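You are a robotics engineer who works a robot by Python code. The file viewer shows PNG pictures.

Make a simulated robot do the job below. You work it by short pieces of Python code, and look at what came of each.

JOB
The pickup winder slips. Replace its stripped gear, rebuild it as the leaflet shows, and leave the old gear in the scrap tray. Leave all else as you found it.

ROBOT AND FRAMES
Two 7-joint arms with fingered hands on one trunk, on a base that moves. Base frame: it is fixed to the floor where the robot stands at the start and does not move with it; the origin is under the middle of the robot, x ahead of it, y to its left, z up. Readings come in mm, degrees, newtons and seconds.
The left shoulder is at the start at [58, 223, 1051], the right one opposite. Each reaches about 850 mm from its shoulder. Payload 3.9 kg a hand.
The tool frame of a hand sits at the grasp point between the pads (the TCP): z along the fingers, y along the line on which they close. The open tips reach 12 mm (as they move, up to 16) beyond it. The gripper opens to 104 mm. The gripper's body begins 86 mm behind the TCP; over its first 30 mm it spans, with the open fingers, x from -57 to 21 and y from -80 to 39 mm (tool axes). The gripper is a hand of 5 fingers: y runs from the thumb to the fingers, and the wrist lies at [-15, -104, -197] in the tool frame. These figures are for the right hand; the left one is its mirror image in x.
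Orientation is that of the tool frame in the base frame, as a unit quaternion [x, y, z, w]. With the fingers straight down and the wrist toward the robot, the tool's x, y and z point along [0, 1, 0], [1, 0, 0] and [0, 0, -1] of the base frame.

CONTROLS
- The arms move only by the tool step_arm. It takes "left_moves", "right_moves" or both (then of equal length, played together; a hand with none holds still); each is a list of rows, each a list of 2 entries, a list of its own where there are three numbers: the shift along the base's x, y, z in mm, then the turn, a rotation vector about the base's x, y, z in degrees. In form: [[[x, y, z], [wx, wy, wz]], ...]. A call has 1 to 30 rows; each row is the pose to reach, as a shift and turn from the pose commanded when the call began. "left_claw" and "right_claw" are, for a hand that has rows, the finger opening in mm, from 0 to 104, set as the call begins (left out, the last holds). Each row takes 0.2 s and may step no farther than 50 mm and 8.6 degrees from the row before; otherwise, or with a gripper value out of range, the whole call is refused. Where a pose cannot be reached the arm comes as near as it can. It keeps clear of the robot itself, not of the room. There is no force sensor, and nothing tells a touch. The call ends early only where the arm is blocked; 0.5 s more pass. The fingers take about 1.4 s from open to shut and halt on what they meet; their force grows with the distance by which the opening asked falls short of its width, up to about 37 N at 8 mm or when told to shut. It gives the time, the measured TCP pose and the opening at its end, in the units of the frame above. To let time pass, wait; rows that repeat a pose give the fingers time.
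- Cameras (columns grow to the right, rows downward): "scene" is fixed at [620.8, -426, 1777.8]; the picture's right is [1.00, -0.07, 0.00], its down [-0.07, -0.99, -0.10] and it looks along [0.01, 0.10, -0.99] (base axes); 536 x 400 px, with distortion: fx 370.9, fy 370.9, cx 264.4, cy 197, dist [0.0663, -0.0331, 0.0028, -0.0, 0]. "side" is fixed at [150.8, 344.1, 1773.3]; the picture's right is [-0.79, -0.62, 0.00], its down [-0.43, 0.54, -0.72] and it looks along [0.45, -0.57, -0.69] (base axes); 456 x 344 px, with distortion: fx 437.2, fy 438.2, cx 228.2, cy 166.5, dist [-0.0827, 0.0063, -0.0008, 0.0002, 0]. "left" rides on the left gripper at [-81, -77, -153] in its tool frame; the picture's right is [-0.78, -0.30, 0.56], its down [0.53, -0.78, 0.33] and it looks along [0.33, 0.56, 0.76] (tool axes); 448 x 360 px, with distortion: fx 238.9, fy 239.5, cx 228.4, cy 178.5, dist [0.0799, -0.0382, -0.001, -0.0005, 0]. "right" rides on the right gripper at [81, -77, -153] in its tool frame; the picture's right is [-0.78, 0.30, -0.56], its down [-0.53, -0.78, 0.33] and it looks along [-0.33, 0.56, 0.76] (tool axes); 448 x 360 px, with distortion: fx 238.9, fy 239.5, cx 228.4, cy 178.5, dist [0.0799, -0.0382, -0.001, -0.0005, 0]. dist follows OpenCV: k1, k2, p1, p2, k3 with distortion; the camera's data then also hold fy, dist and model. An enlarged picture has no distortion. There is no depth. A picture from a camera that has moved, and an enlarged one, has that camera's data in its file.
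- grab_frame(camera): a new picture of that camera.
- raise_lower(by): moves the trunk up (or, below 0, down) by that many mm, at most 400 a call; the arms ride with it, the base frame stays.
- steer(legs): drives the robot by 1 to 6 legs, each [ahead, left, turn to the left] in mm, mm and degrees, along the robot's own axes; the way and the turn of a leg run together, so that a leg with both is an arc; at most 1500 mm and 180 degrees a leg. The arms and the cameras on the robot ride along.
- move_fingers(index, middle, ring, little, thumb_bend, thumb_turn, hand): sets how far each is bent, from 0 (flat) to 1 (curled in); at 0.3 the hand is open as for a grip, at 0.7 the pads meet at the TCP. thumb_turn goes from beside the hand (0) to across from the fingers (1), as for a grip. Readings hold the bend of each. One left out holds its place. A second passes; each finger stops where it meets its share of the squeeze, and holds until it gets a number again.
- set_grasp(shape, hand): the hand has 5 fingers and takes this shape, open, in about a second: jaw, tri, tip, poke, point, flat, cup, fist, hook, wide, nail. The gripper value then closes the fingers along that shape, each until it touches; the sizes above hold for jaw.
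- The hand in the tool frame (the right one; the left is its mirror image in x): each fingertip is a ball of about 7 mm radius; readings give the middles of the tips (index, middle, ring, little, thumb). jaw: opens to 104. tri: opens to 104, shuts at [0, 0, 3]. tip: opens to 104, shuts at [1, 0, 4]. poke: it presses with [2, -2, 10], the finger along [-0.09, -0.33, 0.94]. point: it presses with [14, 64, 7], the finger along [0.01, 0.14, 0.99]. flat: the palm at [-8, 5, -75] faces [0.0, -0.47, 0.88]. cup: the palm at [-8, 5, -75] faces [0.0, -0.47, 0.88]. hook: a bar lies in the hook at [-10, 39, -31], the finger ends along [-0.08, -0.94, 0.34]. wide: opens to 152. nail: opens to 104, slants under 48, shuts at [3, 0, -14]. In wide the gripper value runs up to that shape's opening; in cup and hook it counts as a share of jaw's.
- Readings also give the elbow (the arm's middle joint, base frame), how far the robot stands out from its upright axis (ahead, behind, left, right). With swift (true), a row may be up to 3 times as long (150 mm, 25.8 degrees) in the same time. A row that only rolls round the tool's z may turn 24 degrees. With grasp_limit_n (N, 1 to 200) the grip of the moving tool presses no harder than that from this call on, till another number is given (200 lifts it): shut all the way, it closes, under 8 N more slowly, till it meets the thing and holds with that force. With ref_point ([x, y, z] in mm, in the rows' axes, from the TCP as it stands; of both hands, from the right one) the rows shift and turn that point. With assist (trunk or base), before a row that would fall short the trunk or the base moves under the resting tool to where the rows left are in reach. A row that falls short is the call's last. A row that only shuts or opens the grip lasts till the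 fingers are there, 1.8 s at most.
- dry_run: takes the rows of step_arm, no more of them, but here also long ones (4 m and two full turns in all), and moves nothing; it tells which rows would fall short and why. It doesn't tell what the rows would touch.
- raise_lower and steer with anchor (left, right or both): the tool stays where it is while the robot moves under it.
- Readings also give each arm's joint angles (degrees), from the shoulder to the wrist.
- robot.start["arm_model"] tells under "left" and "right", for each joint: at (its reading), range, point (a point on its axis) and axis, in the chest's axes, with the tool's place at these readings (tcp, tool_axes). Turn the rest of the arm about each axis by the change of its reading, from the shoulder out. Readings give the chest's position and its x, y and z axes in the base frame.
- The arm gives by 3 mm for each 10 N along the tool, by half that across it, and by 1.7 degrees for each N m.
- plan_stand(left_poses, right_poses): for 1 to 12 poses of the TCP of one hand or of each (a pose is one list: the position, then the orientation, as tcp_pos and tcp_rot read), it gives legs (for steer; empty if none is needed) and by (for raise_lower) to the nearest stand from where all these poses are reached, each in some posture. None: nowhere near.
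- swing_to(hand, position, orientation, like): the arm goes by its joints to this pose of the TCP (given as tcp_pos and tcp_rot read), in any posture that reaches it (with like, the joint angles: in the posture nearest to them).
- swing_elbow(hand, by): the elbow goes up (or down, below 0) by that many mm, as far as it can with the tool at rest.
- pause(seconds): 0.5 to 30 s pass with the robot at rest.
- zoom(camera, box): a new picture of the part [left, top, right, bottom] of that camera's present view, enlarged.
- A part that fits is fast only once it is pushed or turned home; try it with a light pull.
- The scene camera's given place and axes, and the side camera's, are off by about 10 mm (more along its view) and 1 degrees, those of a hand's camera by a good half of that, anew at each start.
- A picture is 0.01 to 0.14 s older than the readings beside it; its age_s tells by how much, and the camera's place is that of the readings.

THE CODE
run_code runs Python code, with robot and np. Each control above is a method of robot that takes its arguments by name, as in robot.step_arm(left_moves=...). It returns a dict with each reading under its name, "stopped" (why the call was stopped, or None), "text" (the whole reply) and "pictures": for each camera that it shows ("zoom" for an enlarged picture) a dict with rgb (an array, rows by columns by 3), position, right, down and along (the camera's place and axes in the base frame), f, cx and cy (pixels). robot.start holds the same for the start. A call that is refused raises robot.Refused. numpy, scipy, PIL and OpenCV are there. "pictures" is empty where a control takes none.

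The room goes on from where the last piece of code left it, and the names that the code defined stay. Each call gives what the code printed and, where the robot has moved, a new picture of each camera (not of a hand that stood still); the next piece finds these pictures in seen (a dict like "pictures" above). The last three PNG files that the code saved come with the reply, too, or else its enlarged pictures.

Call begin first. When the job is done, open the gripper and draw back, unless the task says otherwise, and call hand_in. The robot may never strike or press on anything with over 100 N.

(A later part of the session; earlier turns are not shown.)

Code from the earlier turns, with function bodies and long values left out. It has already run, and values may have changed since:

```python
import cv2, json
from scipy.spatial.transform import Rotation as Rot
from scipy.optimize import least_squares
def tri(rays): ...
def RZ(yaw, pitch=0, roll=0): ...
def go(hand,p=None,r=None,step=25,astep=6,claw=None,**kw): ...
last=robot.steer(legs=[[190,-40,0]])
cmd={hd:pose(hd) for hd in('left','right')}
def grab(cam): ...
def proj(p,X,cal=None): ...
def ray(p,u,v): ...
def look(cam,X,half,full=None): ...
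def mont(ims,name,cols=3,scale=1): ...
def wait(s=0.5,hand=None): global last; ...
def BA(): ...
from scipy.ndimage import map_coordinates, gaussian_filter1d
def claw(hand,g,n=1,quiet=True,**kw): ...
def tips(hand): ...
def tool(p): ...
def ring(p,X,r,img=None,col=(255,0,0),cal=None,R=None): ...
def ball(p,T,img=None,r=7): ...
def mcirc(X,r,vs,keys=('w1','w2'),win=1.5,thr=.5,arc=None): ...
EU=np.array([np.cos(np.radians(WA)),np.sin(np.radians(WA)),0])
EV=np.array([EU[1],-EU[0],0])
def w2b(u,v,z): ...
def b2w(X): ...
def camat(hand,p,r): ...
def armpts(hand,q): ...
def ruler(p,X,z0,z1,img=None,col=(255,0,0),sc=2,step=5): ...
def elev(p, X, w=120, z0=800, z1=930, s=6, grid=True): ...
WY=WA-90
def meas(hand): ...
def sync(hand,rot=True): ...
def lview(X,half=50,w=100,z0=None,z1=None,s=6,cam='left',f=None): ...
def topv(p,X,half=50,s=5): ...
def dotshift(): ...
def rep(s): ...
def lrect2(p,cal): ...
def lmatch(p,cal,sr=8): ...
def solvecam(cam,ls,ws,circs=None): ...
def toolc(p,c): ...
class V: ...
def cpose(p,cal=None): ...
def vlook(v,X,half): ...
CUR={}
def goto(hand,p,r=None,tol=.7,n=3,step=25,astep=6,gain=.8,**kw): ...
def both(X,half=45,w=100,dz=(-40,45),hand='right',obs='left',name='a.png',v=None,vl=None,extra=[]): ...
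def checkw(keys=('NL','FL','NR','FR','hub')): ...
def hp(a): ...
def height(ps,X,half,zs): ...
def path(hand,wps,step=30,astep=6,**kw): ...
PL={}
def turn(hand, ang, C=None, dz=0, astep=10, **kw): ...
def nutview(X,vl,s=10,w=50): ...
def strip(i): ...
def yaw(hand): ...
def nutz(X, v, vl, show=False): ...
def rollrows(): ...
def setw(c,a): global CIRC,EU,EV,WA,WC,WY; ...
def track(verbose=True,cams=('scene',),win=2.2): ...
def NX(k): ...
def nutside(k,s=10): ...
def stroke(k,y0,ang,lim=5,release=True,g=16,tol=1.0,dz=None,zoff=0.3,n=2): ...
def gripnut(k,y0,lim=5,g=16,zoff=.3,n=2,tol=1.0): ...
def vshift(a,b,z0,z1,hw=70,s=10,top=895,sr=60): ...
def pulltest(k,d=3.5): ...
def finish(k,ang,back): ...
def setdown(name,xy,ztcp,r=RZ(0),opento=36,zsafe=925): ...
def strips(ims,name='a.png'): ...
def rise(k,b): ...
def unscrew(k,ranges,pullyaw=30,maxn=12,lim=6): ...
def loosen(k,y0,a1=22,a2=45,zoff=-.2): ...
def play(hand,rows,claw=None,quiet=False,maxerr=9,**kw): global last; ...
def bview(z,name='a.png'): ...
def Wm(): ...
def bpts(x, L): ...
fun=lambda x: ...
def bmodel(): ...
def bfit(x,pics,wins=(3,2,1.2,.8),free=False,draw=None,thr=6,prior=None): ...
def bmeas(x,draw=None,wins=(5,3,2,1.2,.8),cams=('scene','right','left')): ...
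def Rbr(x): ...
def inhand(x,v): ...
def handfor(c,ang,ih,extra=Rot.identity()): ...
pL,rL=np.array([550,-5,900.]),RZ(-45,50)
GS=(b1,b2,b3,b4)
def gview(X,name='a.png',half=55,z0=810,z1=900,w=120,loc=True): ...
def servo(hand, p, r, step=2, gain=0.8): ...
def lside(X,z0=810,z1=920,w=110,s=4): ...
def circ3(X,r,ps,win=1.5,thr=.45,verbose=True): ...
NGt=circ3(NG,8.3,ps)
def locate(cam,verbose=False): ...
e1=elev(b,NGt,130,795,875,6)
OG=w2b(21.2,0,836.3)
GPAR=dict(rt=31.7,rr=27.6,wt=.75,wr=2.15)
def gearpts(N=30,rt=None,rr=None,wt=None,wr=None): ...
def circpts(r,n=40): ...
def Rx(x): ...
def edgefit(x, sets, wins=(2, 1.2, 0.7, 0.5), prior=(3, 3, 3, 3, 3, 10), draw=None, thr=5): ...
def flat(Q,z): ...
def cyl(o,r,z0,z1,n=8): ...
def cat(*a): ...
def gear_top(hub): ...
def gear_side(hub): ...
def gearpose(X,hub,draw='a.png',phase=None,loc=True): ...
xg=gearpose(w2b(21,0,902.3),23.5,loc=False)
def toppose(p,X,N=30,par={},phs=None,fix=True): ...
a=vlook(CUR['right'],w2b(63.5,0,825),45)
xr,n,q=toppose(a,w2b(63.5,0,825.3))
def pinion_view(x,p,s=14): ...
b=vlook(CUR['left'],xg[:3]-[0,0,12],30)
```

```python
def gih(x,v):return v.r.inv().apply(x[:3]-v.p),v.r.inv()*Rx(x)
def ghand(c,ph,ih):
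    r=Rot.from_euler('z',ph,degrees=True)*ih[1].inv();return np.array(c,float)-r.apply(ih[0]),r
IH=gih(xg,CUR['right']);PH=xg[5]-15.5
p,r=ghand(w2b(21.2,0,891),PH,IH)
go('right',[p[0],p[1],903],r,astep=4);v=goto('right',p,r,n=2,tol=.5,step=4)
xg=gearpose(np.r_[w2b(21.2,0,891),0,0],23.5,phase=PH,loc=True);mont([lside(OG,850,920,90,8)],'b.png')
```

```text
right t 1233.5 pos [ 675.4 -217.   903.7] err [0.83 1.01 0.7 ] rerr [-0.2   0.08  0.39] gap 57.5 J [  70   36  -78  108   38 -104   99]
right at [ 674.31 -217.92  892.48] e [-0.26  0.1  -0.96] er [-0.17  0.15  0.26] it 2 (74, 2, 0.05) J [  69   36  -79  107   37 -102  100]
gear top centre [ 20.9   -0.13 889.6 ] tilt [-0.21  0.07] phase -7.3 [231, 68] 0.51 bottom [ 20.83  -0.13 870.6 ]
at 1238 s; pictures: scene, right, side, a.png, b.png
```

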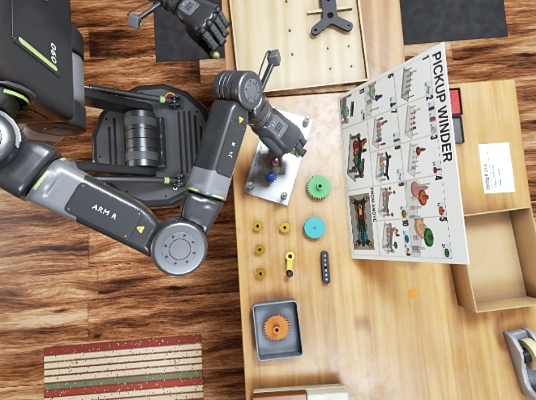

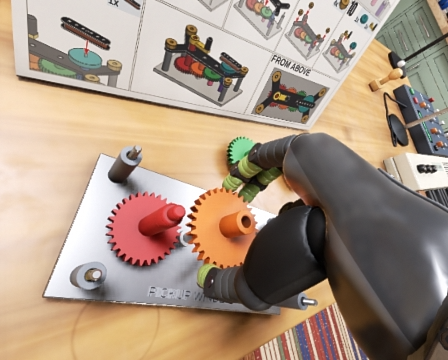

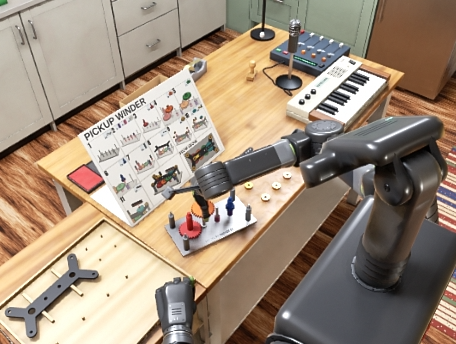

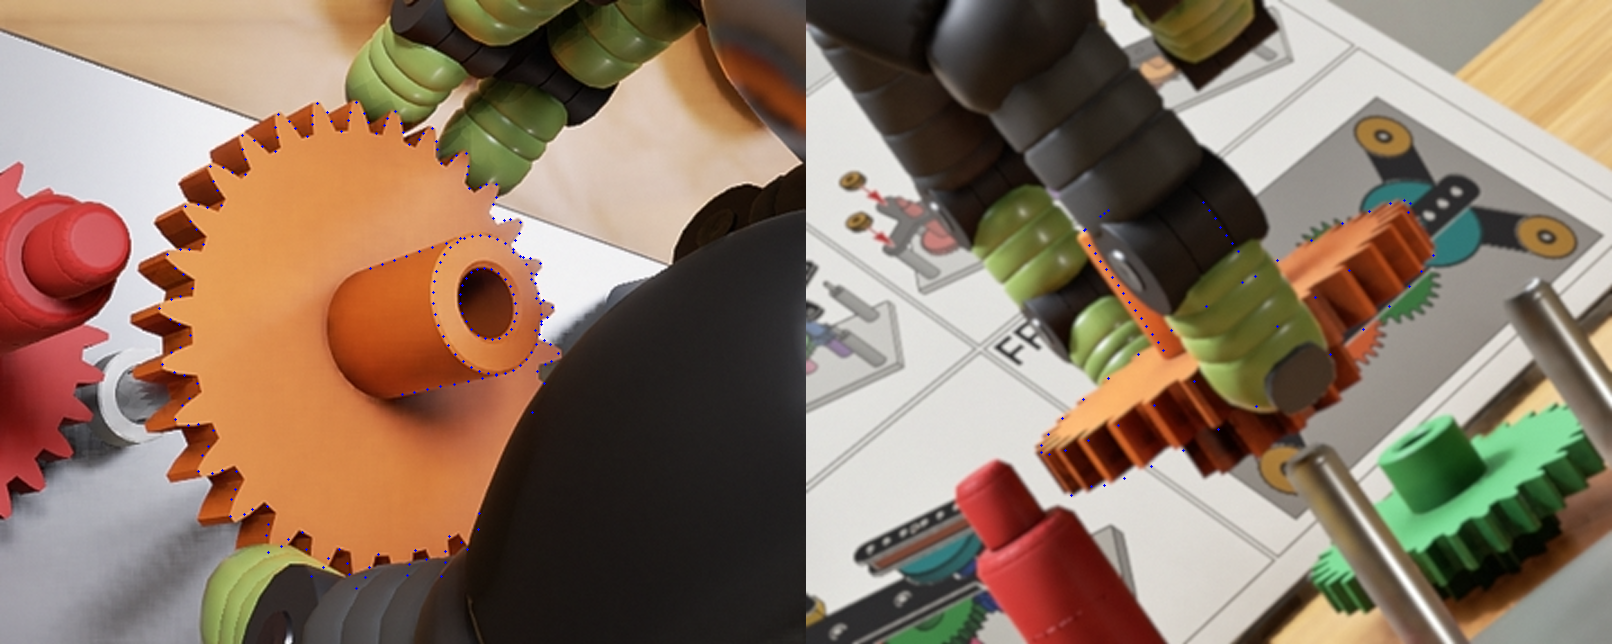

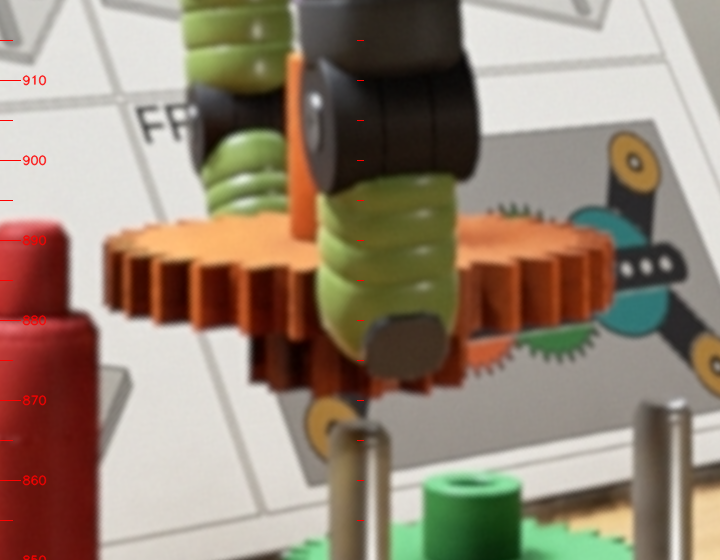

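```python
ims=[]
for z in(885,879,868,857,846):
    p,r=ghand(w2b(21.2,0,z),PH,IH);servo('right',p,r,step=1.5);ims.append(lside(OG,810,915,110,4.5))
xg=gearpose(np.r_[w2b(21.2,0,846),0,0],23.5,phase=PH,loc=False,draw='b.png')
mont(ims,'a.png',3)
```

```text
right e [-0.46 -1.2  -0.22] z 887.2 er [-0.17  0.16  0.26] (71, 2, 0.05)
   right e [-0.98 -0.89  0.9 ] z 882.3 er [-0.22 -0.39 -0.25] (70, 2, 0.05)
   right e [ 0.37  0.67 -0.08] z 870.4 er [0.27 0.13 0.21] (65, 2, 0.05)
   right e [-0.18 -0.03 -0.17] z 859.3 er [0.29 0.1  0.23] (57, 2, 0.06)
   right e [0.5  0.28 0.63] z 849.1 er [-0.23  0.13 -0.3 ] (48, 2, 0.06)
gear top centre [ 21.42   0.   847.16] tilt [-0.64  0.18] phase -7.9 [213, 75] 0.44 bottom [ 21.2    0.02 828.16]
at 1248 s; pictures: scene, right, side, b.png, a.png
```

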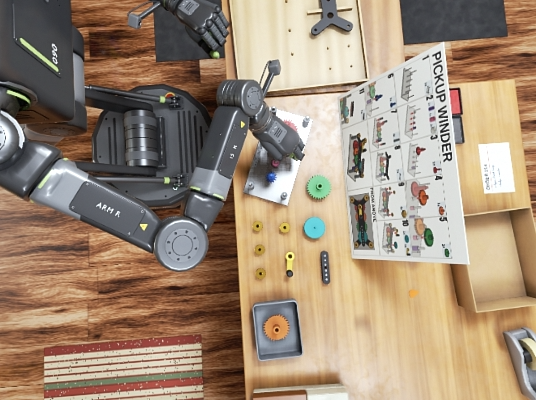

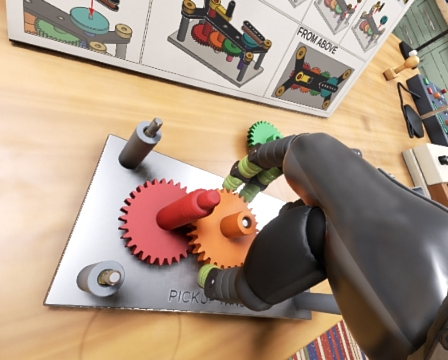

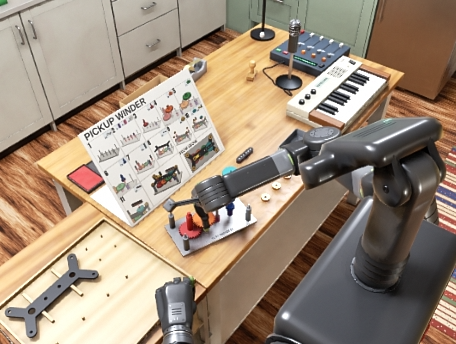

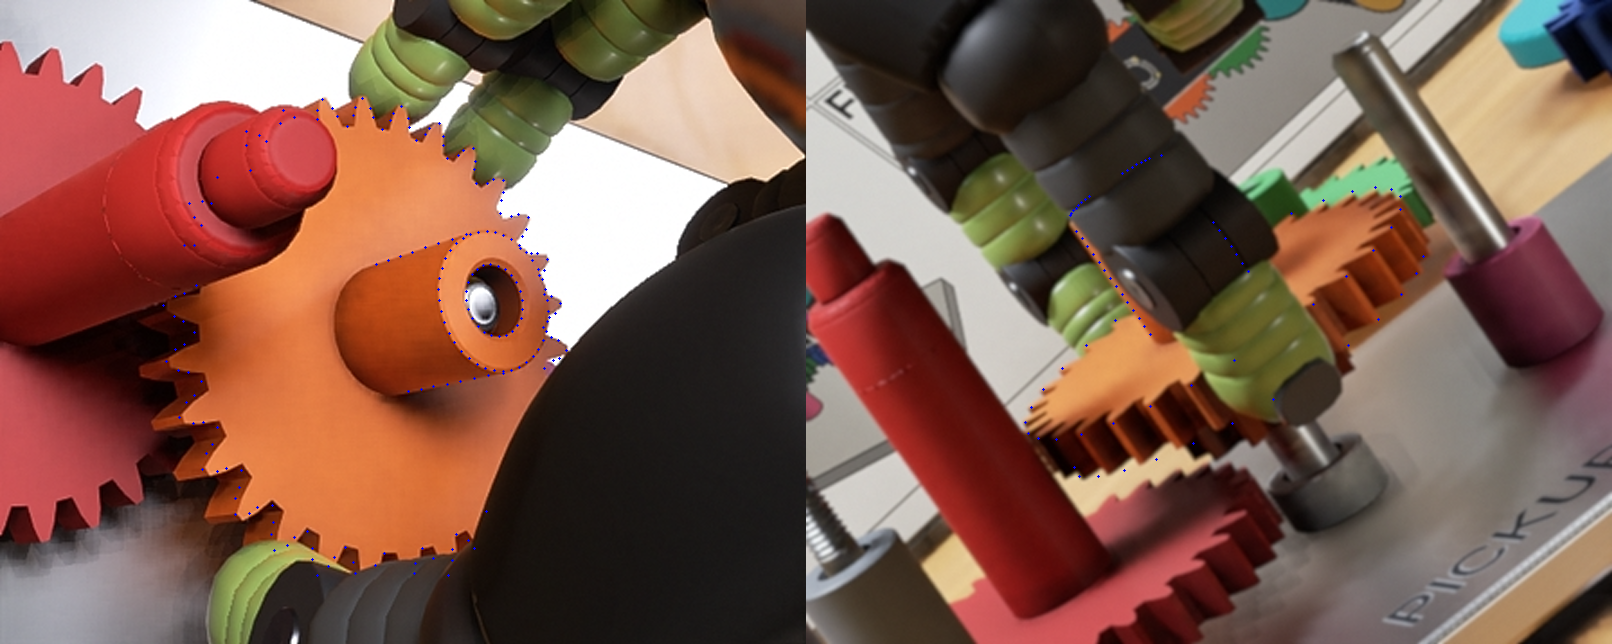

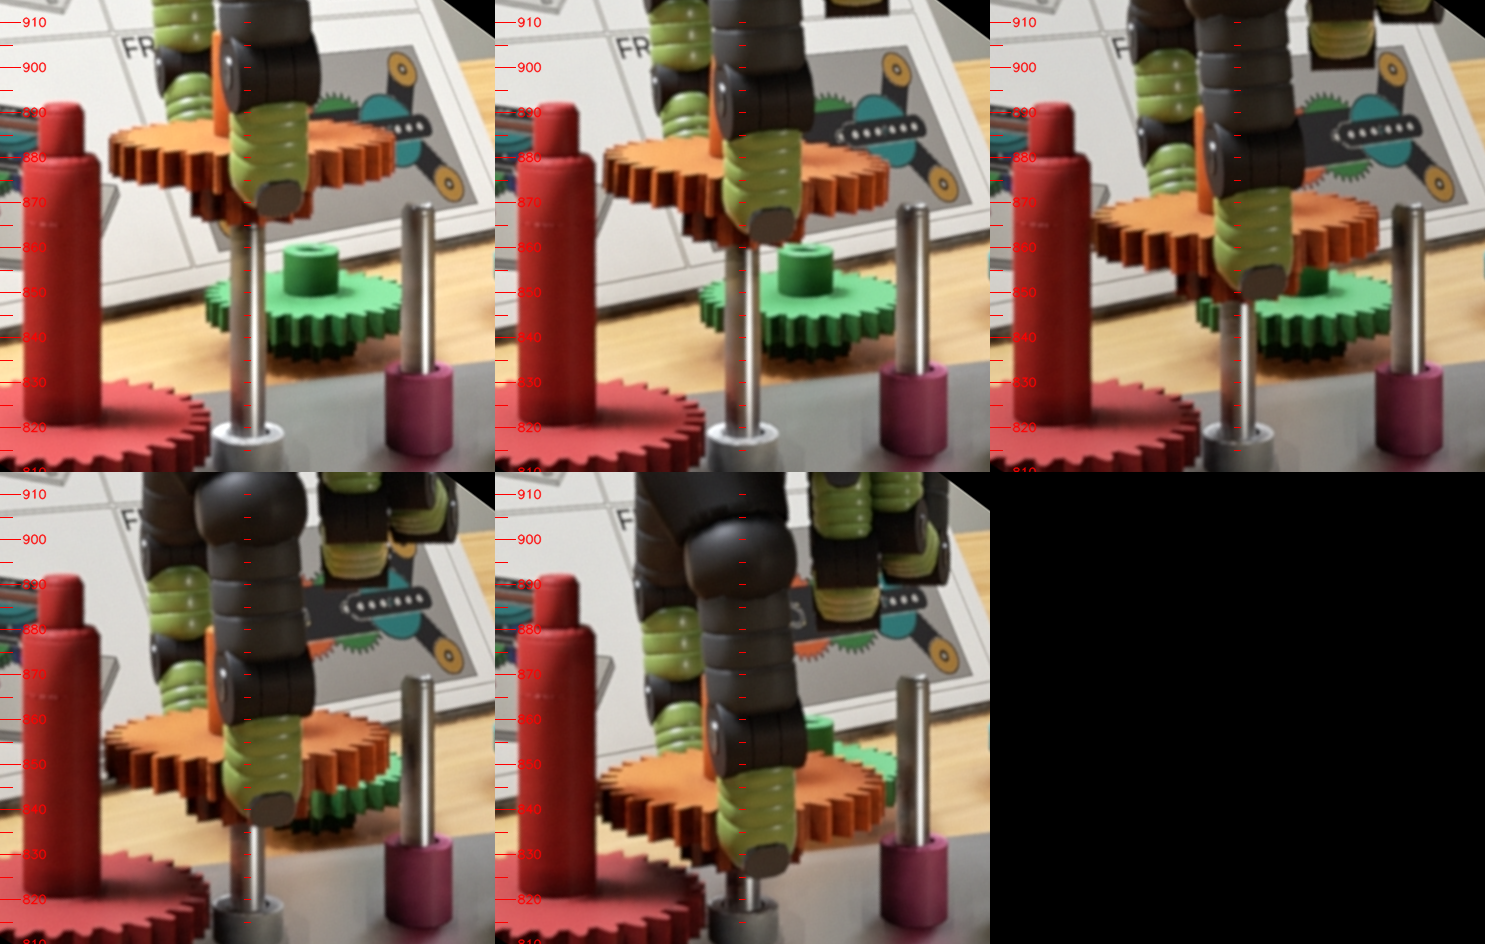

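```python
ims=[]
for z in(841,836):
    p,r=ghand(w2b(21.2,0,z),PH,IH);servo('right',p,r,step=1.2);ims.append(lside(OG,805,885,110,6))
    xg=gearpose(np.r_[w2b(21.2,0,z+.7),0,0],23.5,phase=PH,loc=False,draw=None)
    if xg[2]>z+3:break
mont(ims,'a.png',2)
```

```text
right e [-0.41  0.73  0.06] z 843.5 er [-0.24  0.11 -0.3 ] (47, 3, 0.06)
gear top centre [ 20.93  -0.29 841.52] tilt [-0.14  0.3 ] phase -7.7 [206, 68] 0.43 bottom [ 20.85  -0.37 822.52]
   right e [-0.79 -0.43  0.3 ] z 838.7 er [-0.06 -0.17  0.03] (44, 2, 0.07)
gear top centre [ 21.07  -0.64 837.38] tilt [-0.56  0.69] phase -7.7 [199, 52] 0.4 bottom [ 20.81  -0.79 818.38]
at 1251 s; pictures: scene, right, side, a.png
```

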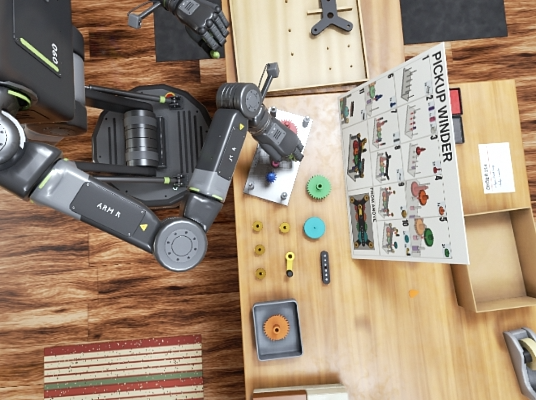

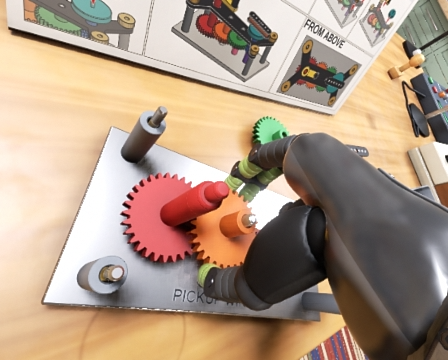

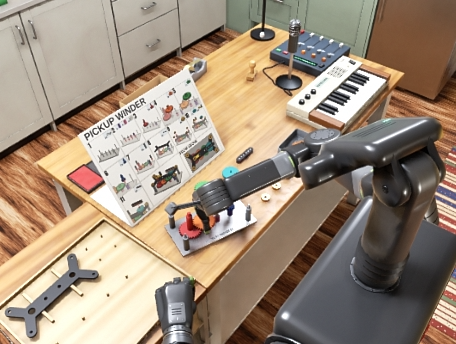

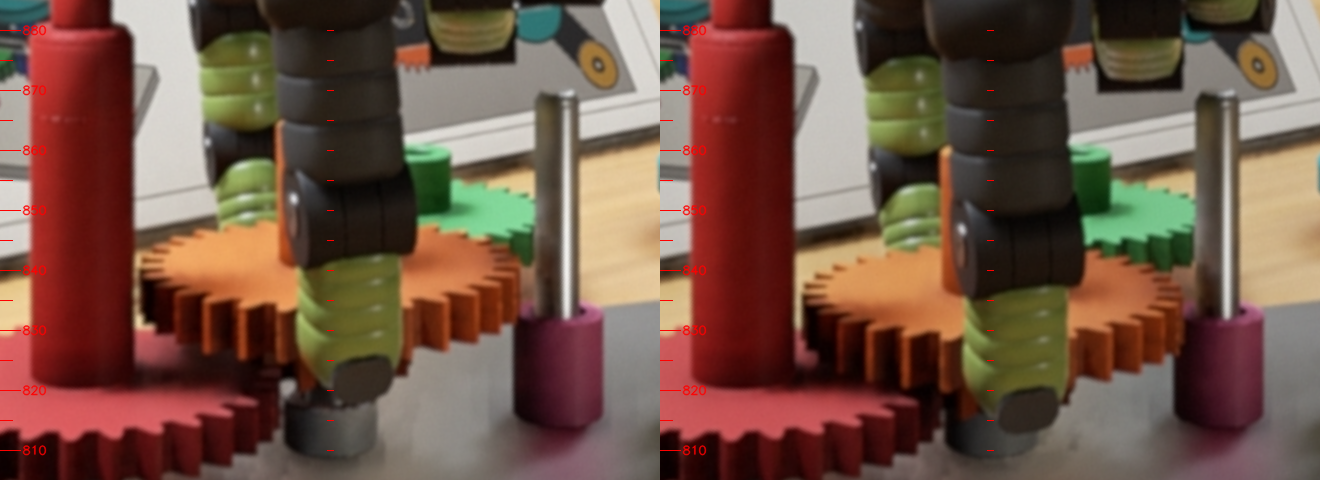

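```python
claw('right',74,4);go('right',cmd['right'][0]+[0,0,30],step=5);go('right',cmd['right'][0]+[0,0,70],RZ(WY),step=12)
Gp=PL['green'][0];go('right',[Gp[0],Gp[1],935],RZ(WY));wait(.5)
track();vl=CUR['left']=locate('left');b1=vlook(vl,w2b(21,0,840),55)
mont([elev(GS[0],w2b(21.2,0,0),100,805,885,8),elev(b1,w2b(21.2,0,0),100,805,885,8)],'a.png',2)
v=goto('right',[Gp[0],Gp[1],865],RZ(WY),n=0,step=12)
a=vlook(v,[Gp[0],Gp[1],823],45);xt,n,q=toppose(a,[Gp[0],Gp[1],823.2]);print(xt,n,q,Gp)
```

```text
right t 1254.6 pos [ 674.2 -217.9  866.5] err [-1.5  -0.16 -1.77] rerr [-0.39 -0.08 -0.12] gap 73.4 J [  67   36  -80  106   35 -100  100]
right t 1256.3 pos [ 672.9 -217.   935.4] err [-2.8   0.74 -2.87] rerr [-0.25 -0.04  0.14] gap 73.4 J [ 73  42 -77 115  40 -95  87]
right t 1258.5 pos [ 765.6 -324.3  932. ] err [ 0.51  1.67 -3.  ] rerr [-0.19 -0.13  0.14] gap 73.4 J [ 74  48 -74  93  44 -77  67]
winder [-0.54 -0.06] -0.41 ['sFR', 'sNL'] res 0.08
right at [ 763.63 -323.3   863.71] e [-1.46  2.66 -1.29] er [-0.25  0.02  0.04] it 0 (60, 0, 0.09) J [ 68  47 -78  90  39 -70  71]
[ 764.49 -326.08  823.2    -0.      0.      1.69] [90] 0.43 [ 765.09 -325.97  825.67]
at 1261 s; pictures: scene, right, side, a.png
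```

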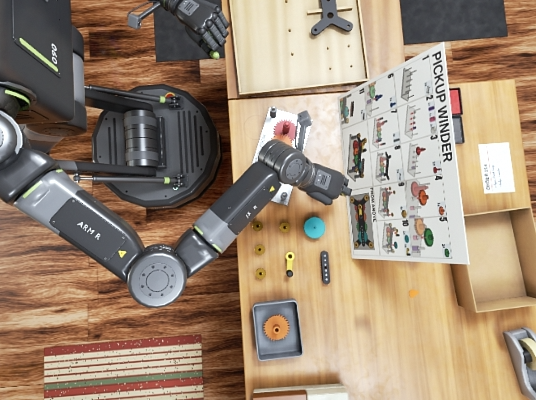

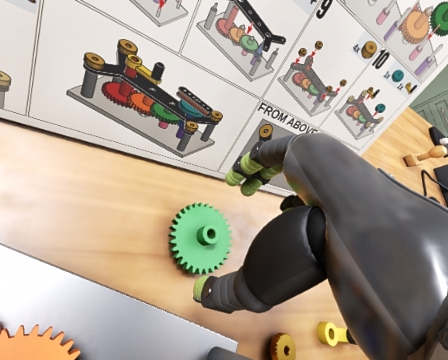

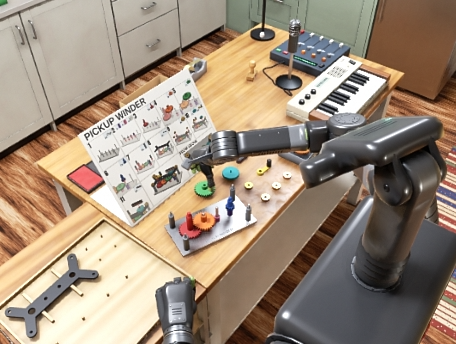

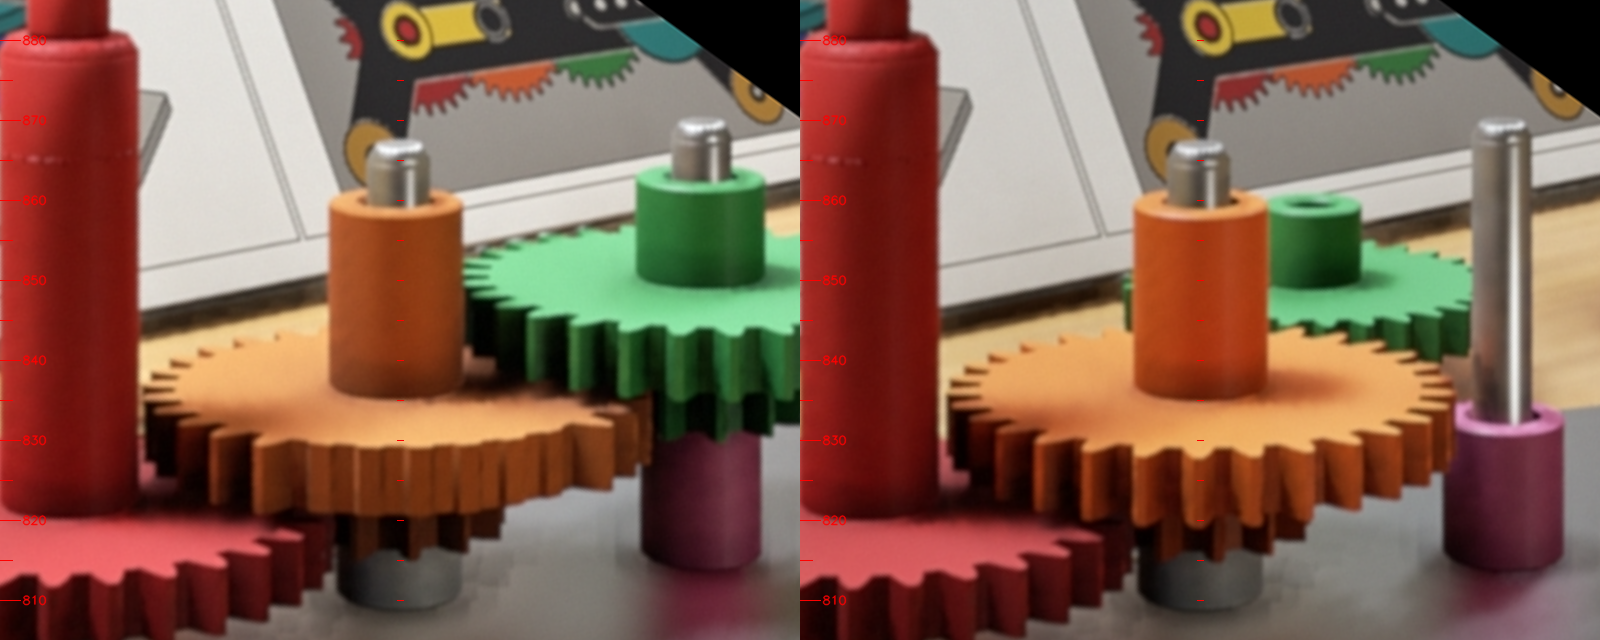

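```python
v=goto('right',[xt[0],xt[1],840],RZ(WY),n=1,tol=1,step=6)
v=goto('right',[xt[0],xt[1],825],RZ(WY),n=2,tol=.8,step=4)
claw('right',66,2,grasp_limit_n=6);claw('right',50,4);print(last['right_finger_gap'],tips('right')[[0,1,4]].tolist())
go('right',cmd['right'][0]+[0,0,20],step=4);go('right',[750,-340,935],step=15);go('right',[690,-420,945],RZ(0));wait(.5)
track();f=grab('scene');s1=look('scene',w2b(21,0,835),45,f);s2=look('scene',w2b(-63,0,850),40,f)
xo,n,q=toppose(s1,w2b(21.2,0,836.3));print('orange',b2w(xo[:3]),xo[5],n,q)
PIN=dict(rt=13.7,rr=9.6,wt=.6,wr=1.75)
xbl,n,q=toppose(s2,w2b(-63.5,0,850.3),12,PIN);print('blue',b2w(xbl[:3]),xbl[5],n,q)
def overlay(p,x,N,par,half=40,s=10):
    im=topv(p,x[:3],half,s).copy();X=x[:3]+Rx(x).apply(flat(gearpts(N,**par),0)[0])-x[:3]
    for q in X:cv2.circle(im,(int((q@EV+half)*s),int((half-q@EU)*s)),2,(255,255,0),-1)
    return im
mont([overlay(s1,xo,30,{}),overlay(s2,xbl,12,PIN)],'a.png',2)
```

```text
right at [ 763.91 -325.9   839.33] e [-0.57  0.17 -0.67] er [-0.23  0.03  0.05] it 1 (55, 0, 0.11) J [ 66  46 -78  88  37 -68  72]
right at [ 764.47 -326.28  824.41] e [-0.01 -0.21 -0.59] er [-0.24  0.    0.05] it 2 (45, 0, 0.1) J [ 65  46 -80  87  36 -66  73]
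56.7 [[8.4, 35.3, 3.8], [-8.5, 35.2, 4.7], [0.9, -38.3, 2.1]]
right t 1272.2 pos [ 766.2 -325.6  842. ] err [ 1.71  0.48 -3.  ] rerr [-0.19 -0.13  0.02] gap 50.3 J [ 67  46 -79  88  37 -68  72]
right t 1274.0 pos [ 748.7 -340.2  933.5] err [-1.3 -0.2 -1.5] rerr [-0.28 -0.19  0.27] gap 50.3 J [ 74  52 -76  97  45 -76  68]
right t 1275.5 pos [ 687.5 -418.1  939.9] err [-2.5  1.9 -5.1] rerr [-0.16 -0.49  0.24] gap 50.3 J [ 71  73 -73 105  62 -57  38]
winder [-0.53 -0.08] -0.42 ['sFR', 'sNL', 'sFL'] res 0.1
orange [ 21.2   -0.28 836.3 ] 4.758319327069775 [180] 0.9
blue [-63.81   0.06 850.3 ] 25.078900466988788 [72] 0.76
at 1276 s; pictures: scene, right, side, a.png
```

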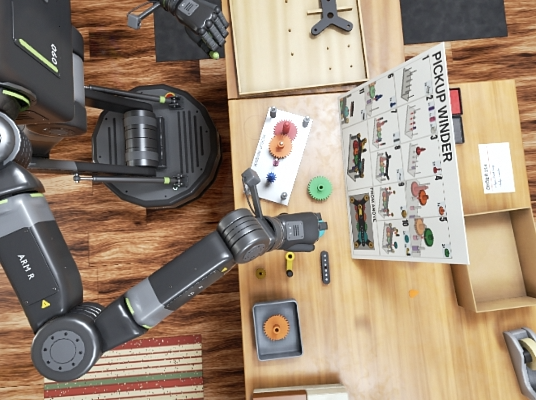

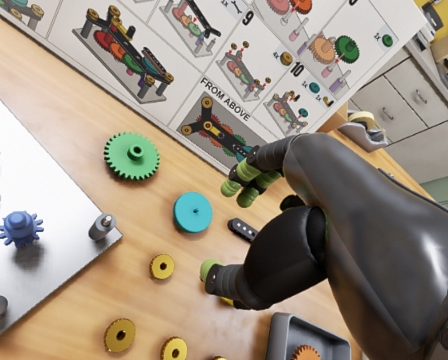

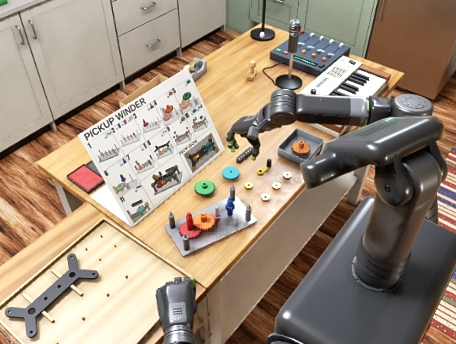

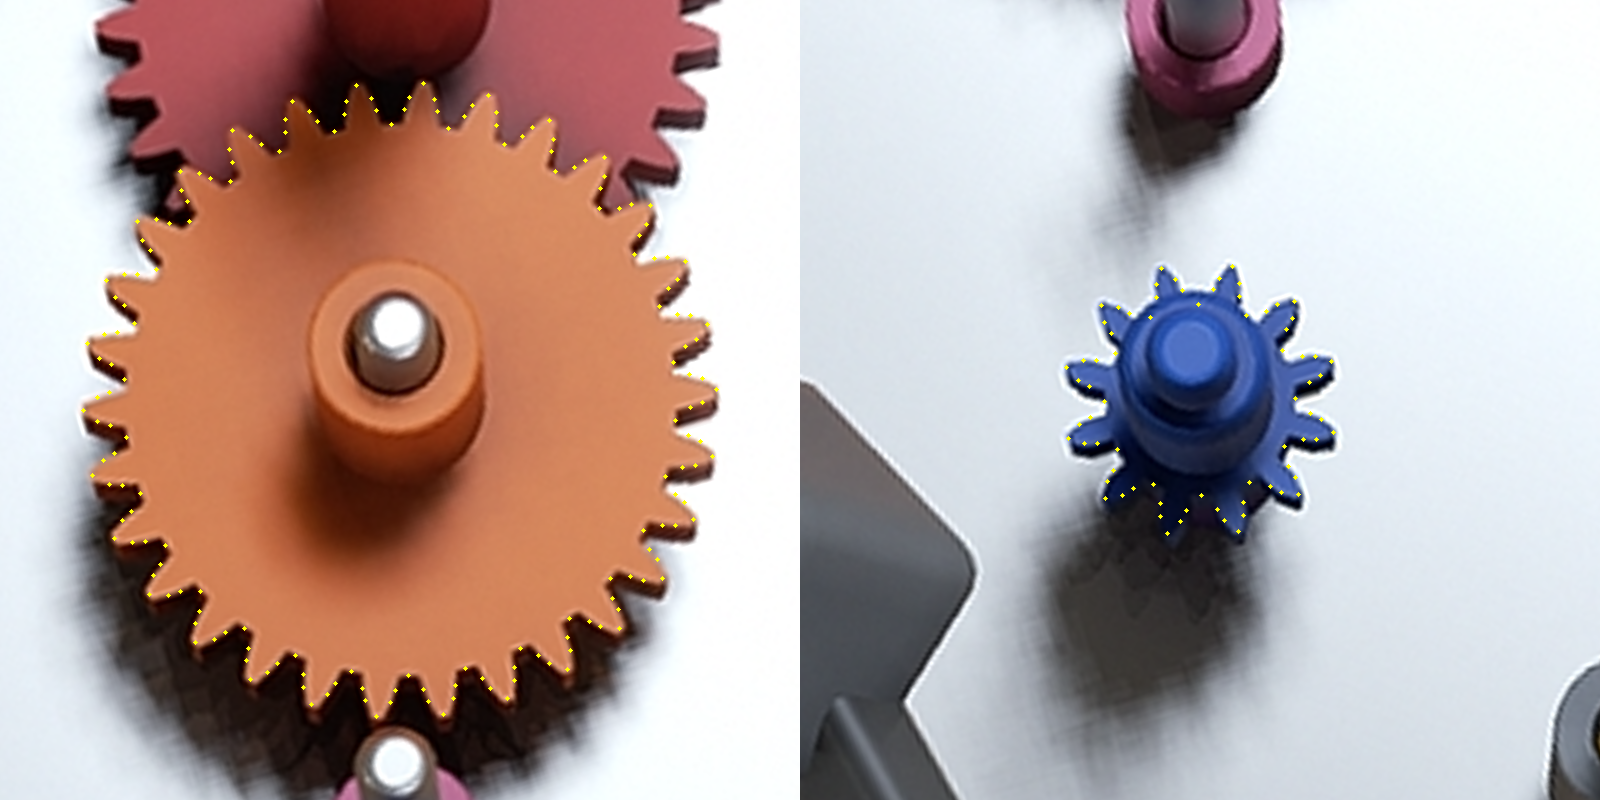

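```python
f=grab('scene');s3=look('scene',[765,-326,823],45,f);s4=look('side',[765,-326,823],45)
xt2,n,q=toppose(s3,[xt[0],xt[1],823.2]);xt2,n,q=toppose(s3,xt2[:3]);print(xt2,n,q);Hh=circ3([xt2[0],xt2[1],835.7],8.2,[s3,s4])
mont([overlay(s3,xt2,30,{},45,8),s4],'b.png',2)
claw('right',76)
go('right',[xt2[0],xt2[1],930],RZ(WY));v=goto('right',[xt2[0],xt2[1],845],RZ(WY),n=1,tol=1,step=12)
a=vlook(v,[xt2[0],xt2[1],823],45);print(toppose(a,xt2[:3]))
v=goto('right',[xt2[0],xt2[1],825],RZ(WY),n=2,tol=.8,step=4)
a=vlook(v,xt2[:3],55)
claw('right',66,2,grasp_limit_n=6);claw('right',50,4);print(last['right_finger_gap'],tips('right')[[0,1,4]].tolist())
b=vlook(v,xt2[:3],55);c=vlook(CUR['left'],xt2[:3],60)
mont([cv2.resize(a['rgb'],None,fx=1.5,fy=1.5),cv2.resize(b['rgb'],None,fx=1.5,fy=1.5),elev(c,xt2[:3],110,795,870,6)],'a.png',3)
```

```text
[ 763.3  -328.27  823.2    -0.      0.      6.77] [124] 0.42
circ3 failed [(np.float64(7.95), 0.57)]
right t 1278.4 pos [ 761.9 -326.2  928.3] err [-1.4   2.07 -1.7 ] rerr [0.   0.   0.12] gap 73.4 J [ 74  49 -75  94  45 -77  68]
right at [ 763.94 -328.39  844.55] e [ 0.64 -0.12 -0.45] er [0.   0.22 0.23] it 0 (57, 0, 0.1) J [ 66  47 -78  89  38 -68  72]
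(array([ 764.32, -327.37,  823.2 ,    0.  ,    0.  ,    0.62]), [176], 0.38)
right at [ 763.36 -328.83  824.89] e [ 0.05 -0.56 -0.11] er [0.01 0.18 0.23] it 0 (43, 0, 0.09) J [ 65  46 -79  87  36 -66  72]
56.3 [[9.0, 36.2, 3.9], [-9.5, 36.1, 4.1], [-0.2, -36.2, 3.7]]
at 1286 s; pictures: scene, right, side, b.png
```

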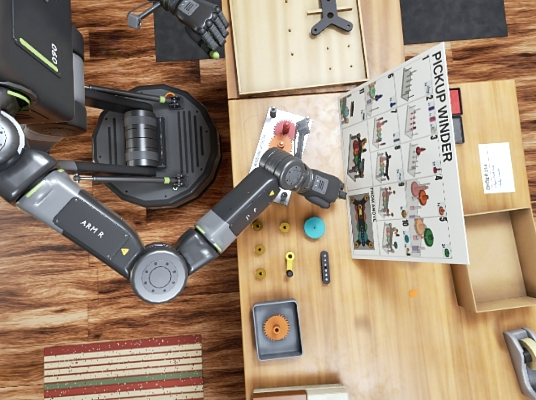

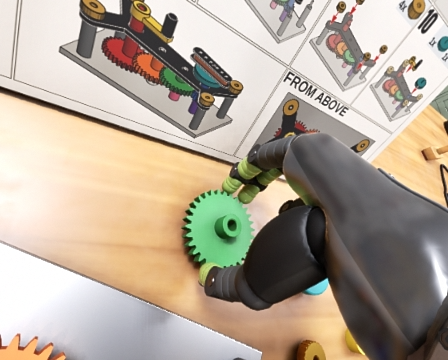

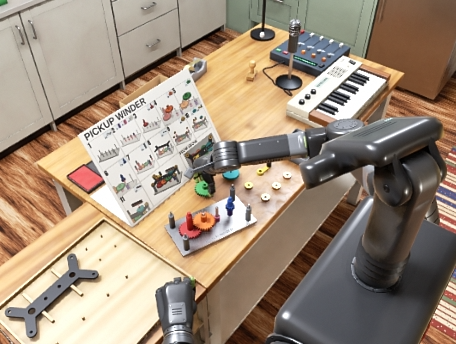

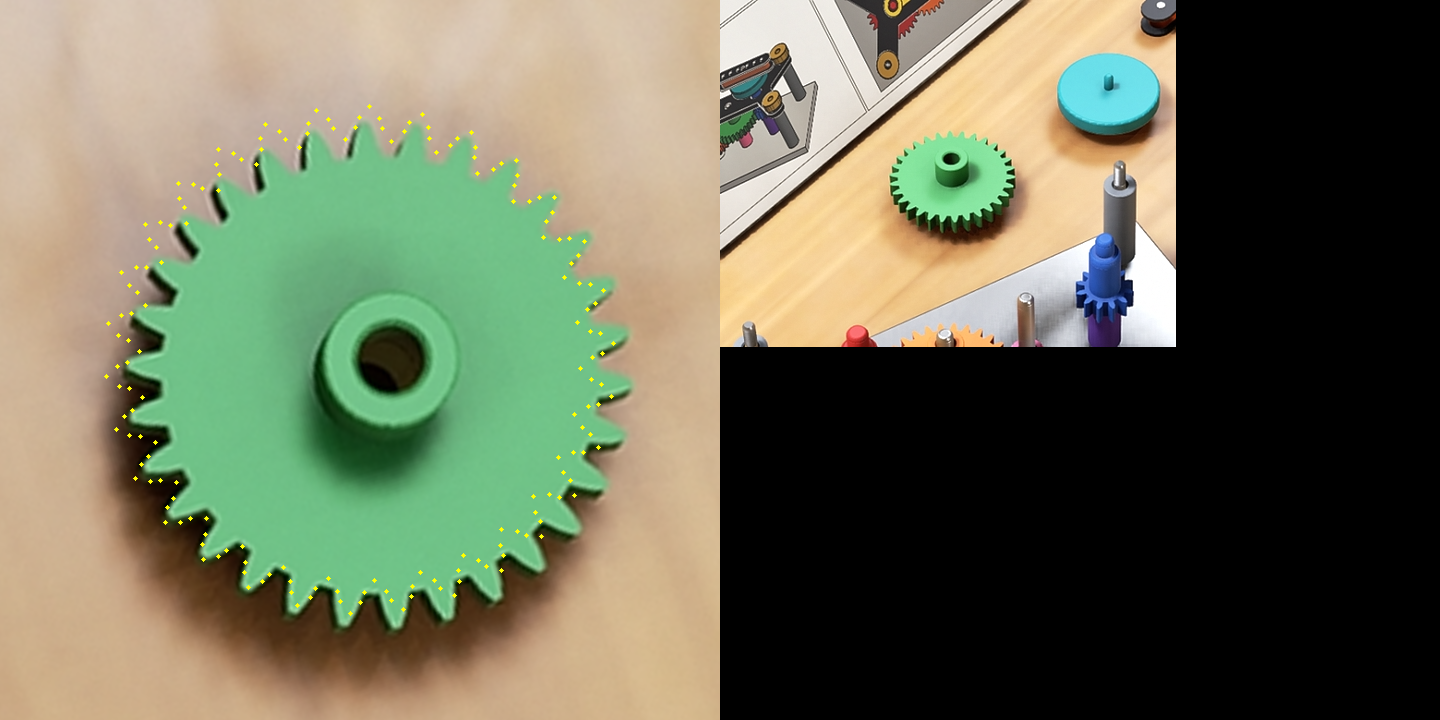

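View /workdir/runs/start0/a.png

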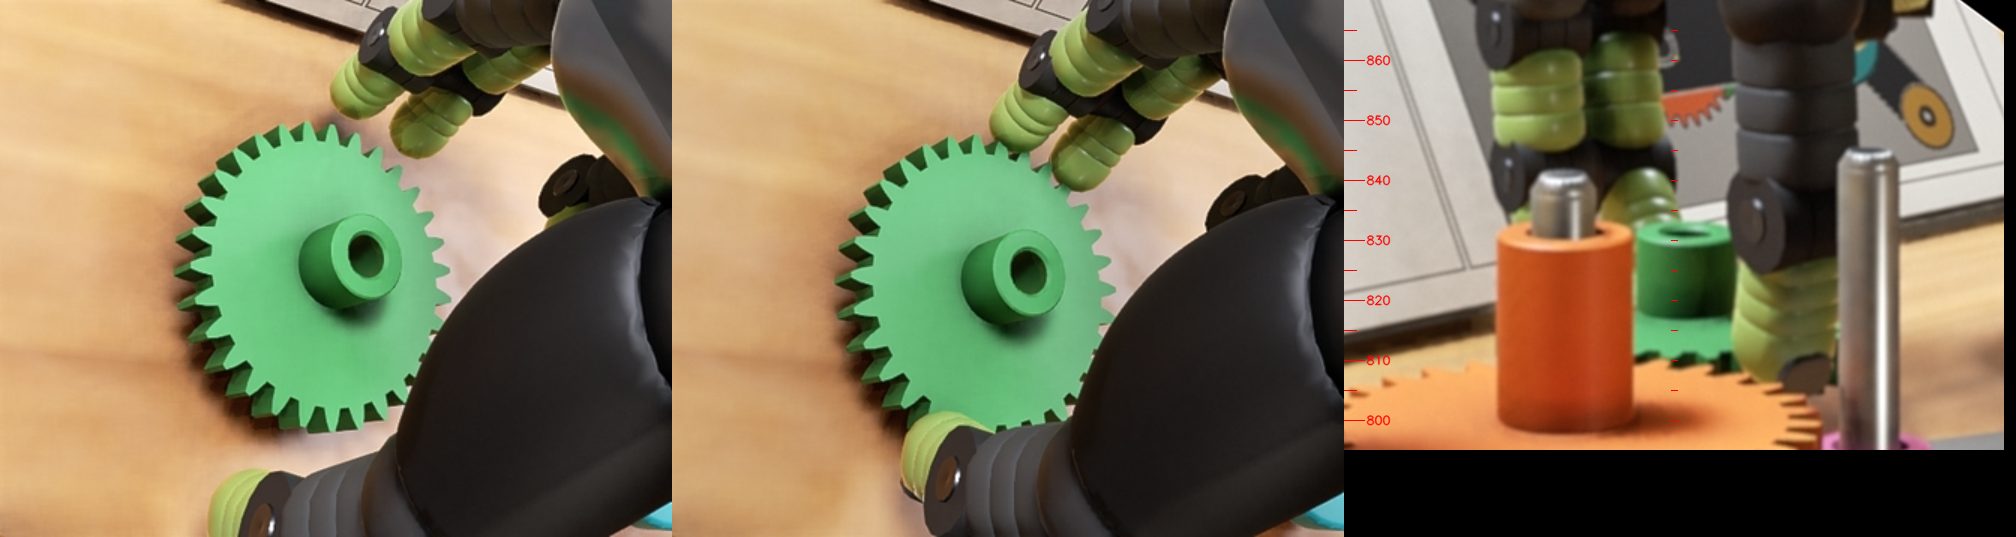

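```python
import inspect
v=locate('right',True);CUR['right']=v
X=np.array([764.7,-331,823.2])
a=vlook(v,X+[0,0,5],42);s=look('scene',X,45);sd=look('side',X,45)
best=None
for dx in(-1.5,0,1.5):
  for dy in (-1.5,0,1.5):
    for ph in np.arange(0,12,3.):
        r=edgefit(np.r_[X+[dx,dy,0],0,0,ph],[(a,gear_top(12.5)),(s,lambda o:flat(gearpts(),0))],prior=(3,3,3,.5,.5,10))
        if best is None or r[2]*sum(r[1])>best[2]*sum(best[1]):best=r
print(best)
x,n,q=edgefit(best[0],[(a,gear_top(12.5)),(s,lambda o:flat(gearpts(),0)),(sd,lambda o:flat(gearpts(),0))],wins=(.7,.5),draw='a.png');print(x,n,q)
print('in hand',gih(x,v)[0]); print(tips('right'), v.p+v.r.apply(tips('right')))
```

```text
right located [ 763.41 -328.72  825.98] vs pic [-1.24 -0.55 -0.02] (44, 0, 0.09)
(array([ 762.05, -328.63,  824.13,    0.21,    4.1 ,    2.59]), [125, 55], 0.4)
[ 762.08 -328.76  823.95   -0.02    4.35    2.56] [131, 55, 110] 0.33
in hand [-0.51 -1.22  2.04]
[[  9.   36.2   3.9]
 [ -9.5  36.1   4.1]
 [-25.4  -6.8 -61.4]
 [-35.6  -7.  -68.6]
 [ -0.2 -36.2   3.7]] [[ 800.44 -333.18  821.96]
 [ 793.76 -350.43  821.78]
 [ 748.22 -350.07  887.42]
 [ 744.43 -359.53  894.63]
 [ 729.5  -316.03  822.39]]
at 1286 s; pictures: a.png
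```

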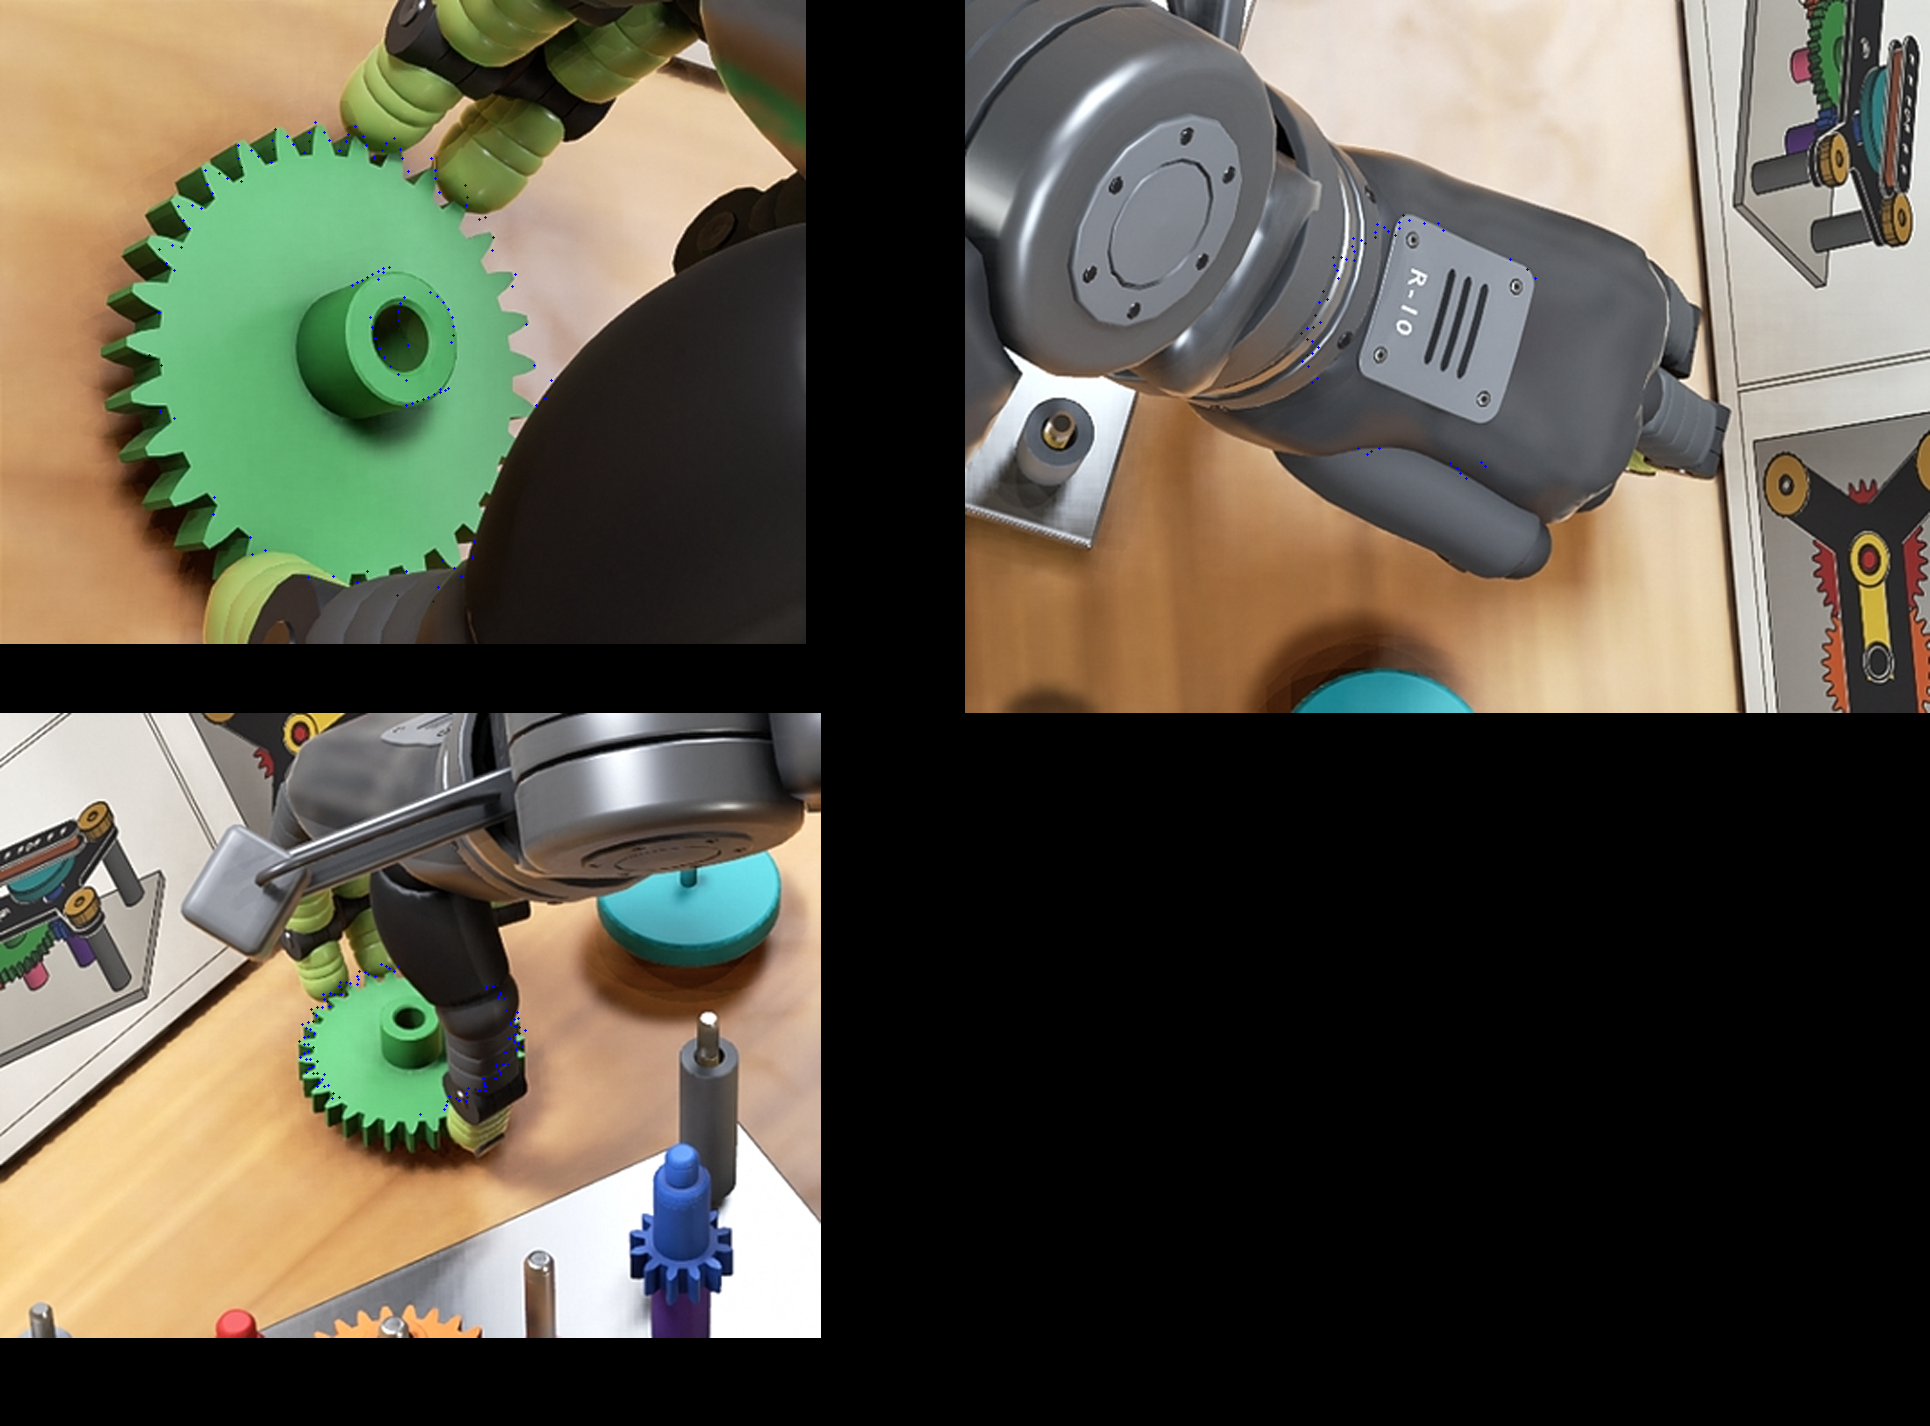

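```python
r1=ray(a,400/1.8,335/1.8);r2=ray(sd,408/1.8,305/1.8)
Xh,e=tri([r1,r2]);print(Xh,e)
vl=locate('left',True);CUR['left']=vl;b=vlook(vl,Xh,30)
Xc=circ3(Xh,8.0,[a,sd]);Xc2=circ3(Xh,4.25,[a,sd])
x,n,q=None,None,None
best=None
for ph in np.arange(0,12,2.):
    r=edgefit(np.r_[Xh-[0,0,12.5],0,0,ph],[(a,gear_top(12.5)),(sd,gear_top(12.5))],prior=(3,3,3,2,2,10))
    if best is None or r[2]*sum(r[1])>best[2]*sum(best[1]):best=r
x,n,q=edgefit(best[0],[(a,gear_top(12.5)),(sd,gear_top(12.5))],wins=(.7,.5),draw='a.png');print(x,n,q,gih(x,v)[0])
mont([ring(b,Xh,8.3)],'b.png',1,2)
```

```text
[ 762.46 -328.42  831.  ] [0.18856067769735846, 0.18856067769729765]
Traceback (most recent call last):
  File "code88", line 21, in locate
    c,nl,nw,e=solvecam(cam,ls,ws)
              ~~~~~~~~^^^^^^^^^^^
  File "code24", line 31, in solvecam
    O=[(p,*lmatch(p,c),.25) for p in ls];nl=sum(len(o[1]) for o in O);nw=0
           ~~~~~~^^^^^
  File "code24", line 19, in lmatch
    w,m=lrect2(p,cal);w=cv2.GaussianBlur(w,(0,0),1.2);X=[];U=[]
        ~~~~~~^^^^^^^
  File "code24", line 8, in lrect2
    uu,vv=np.meshgrid(np.arange(int(440*s))/s,np.arange(int(310*s))/s)
                                    ~~~^~
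TypeError: unsupported operand type(s) for *: 'int' and 'dict'
at 1286 s; pictures: 2666_zoom.png
```

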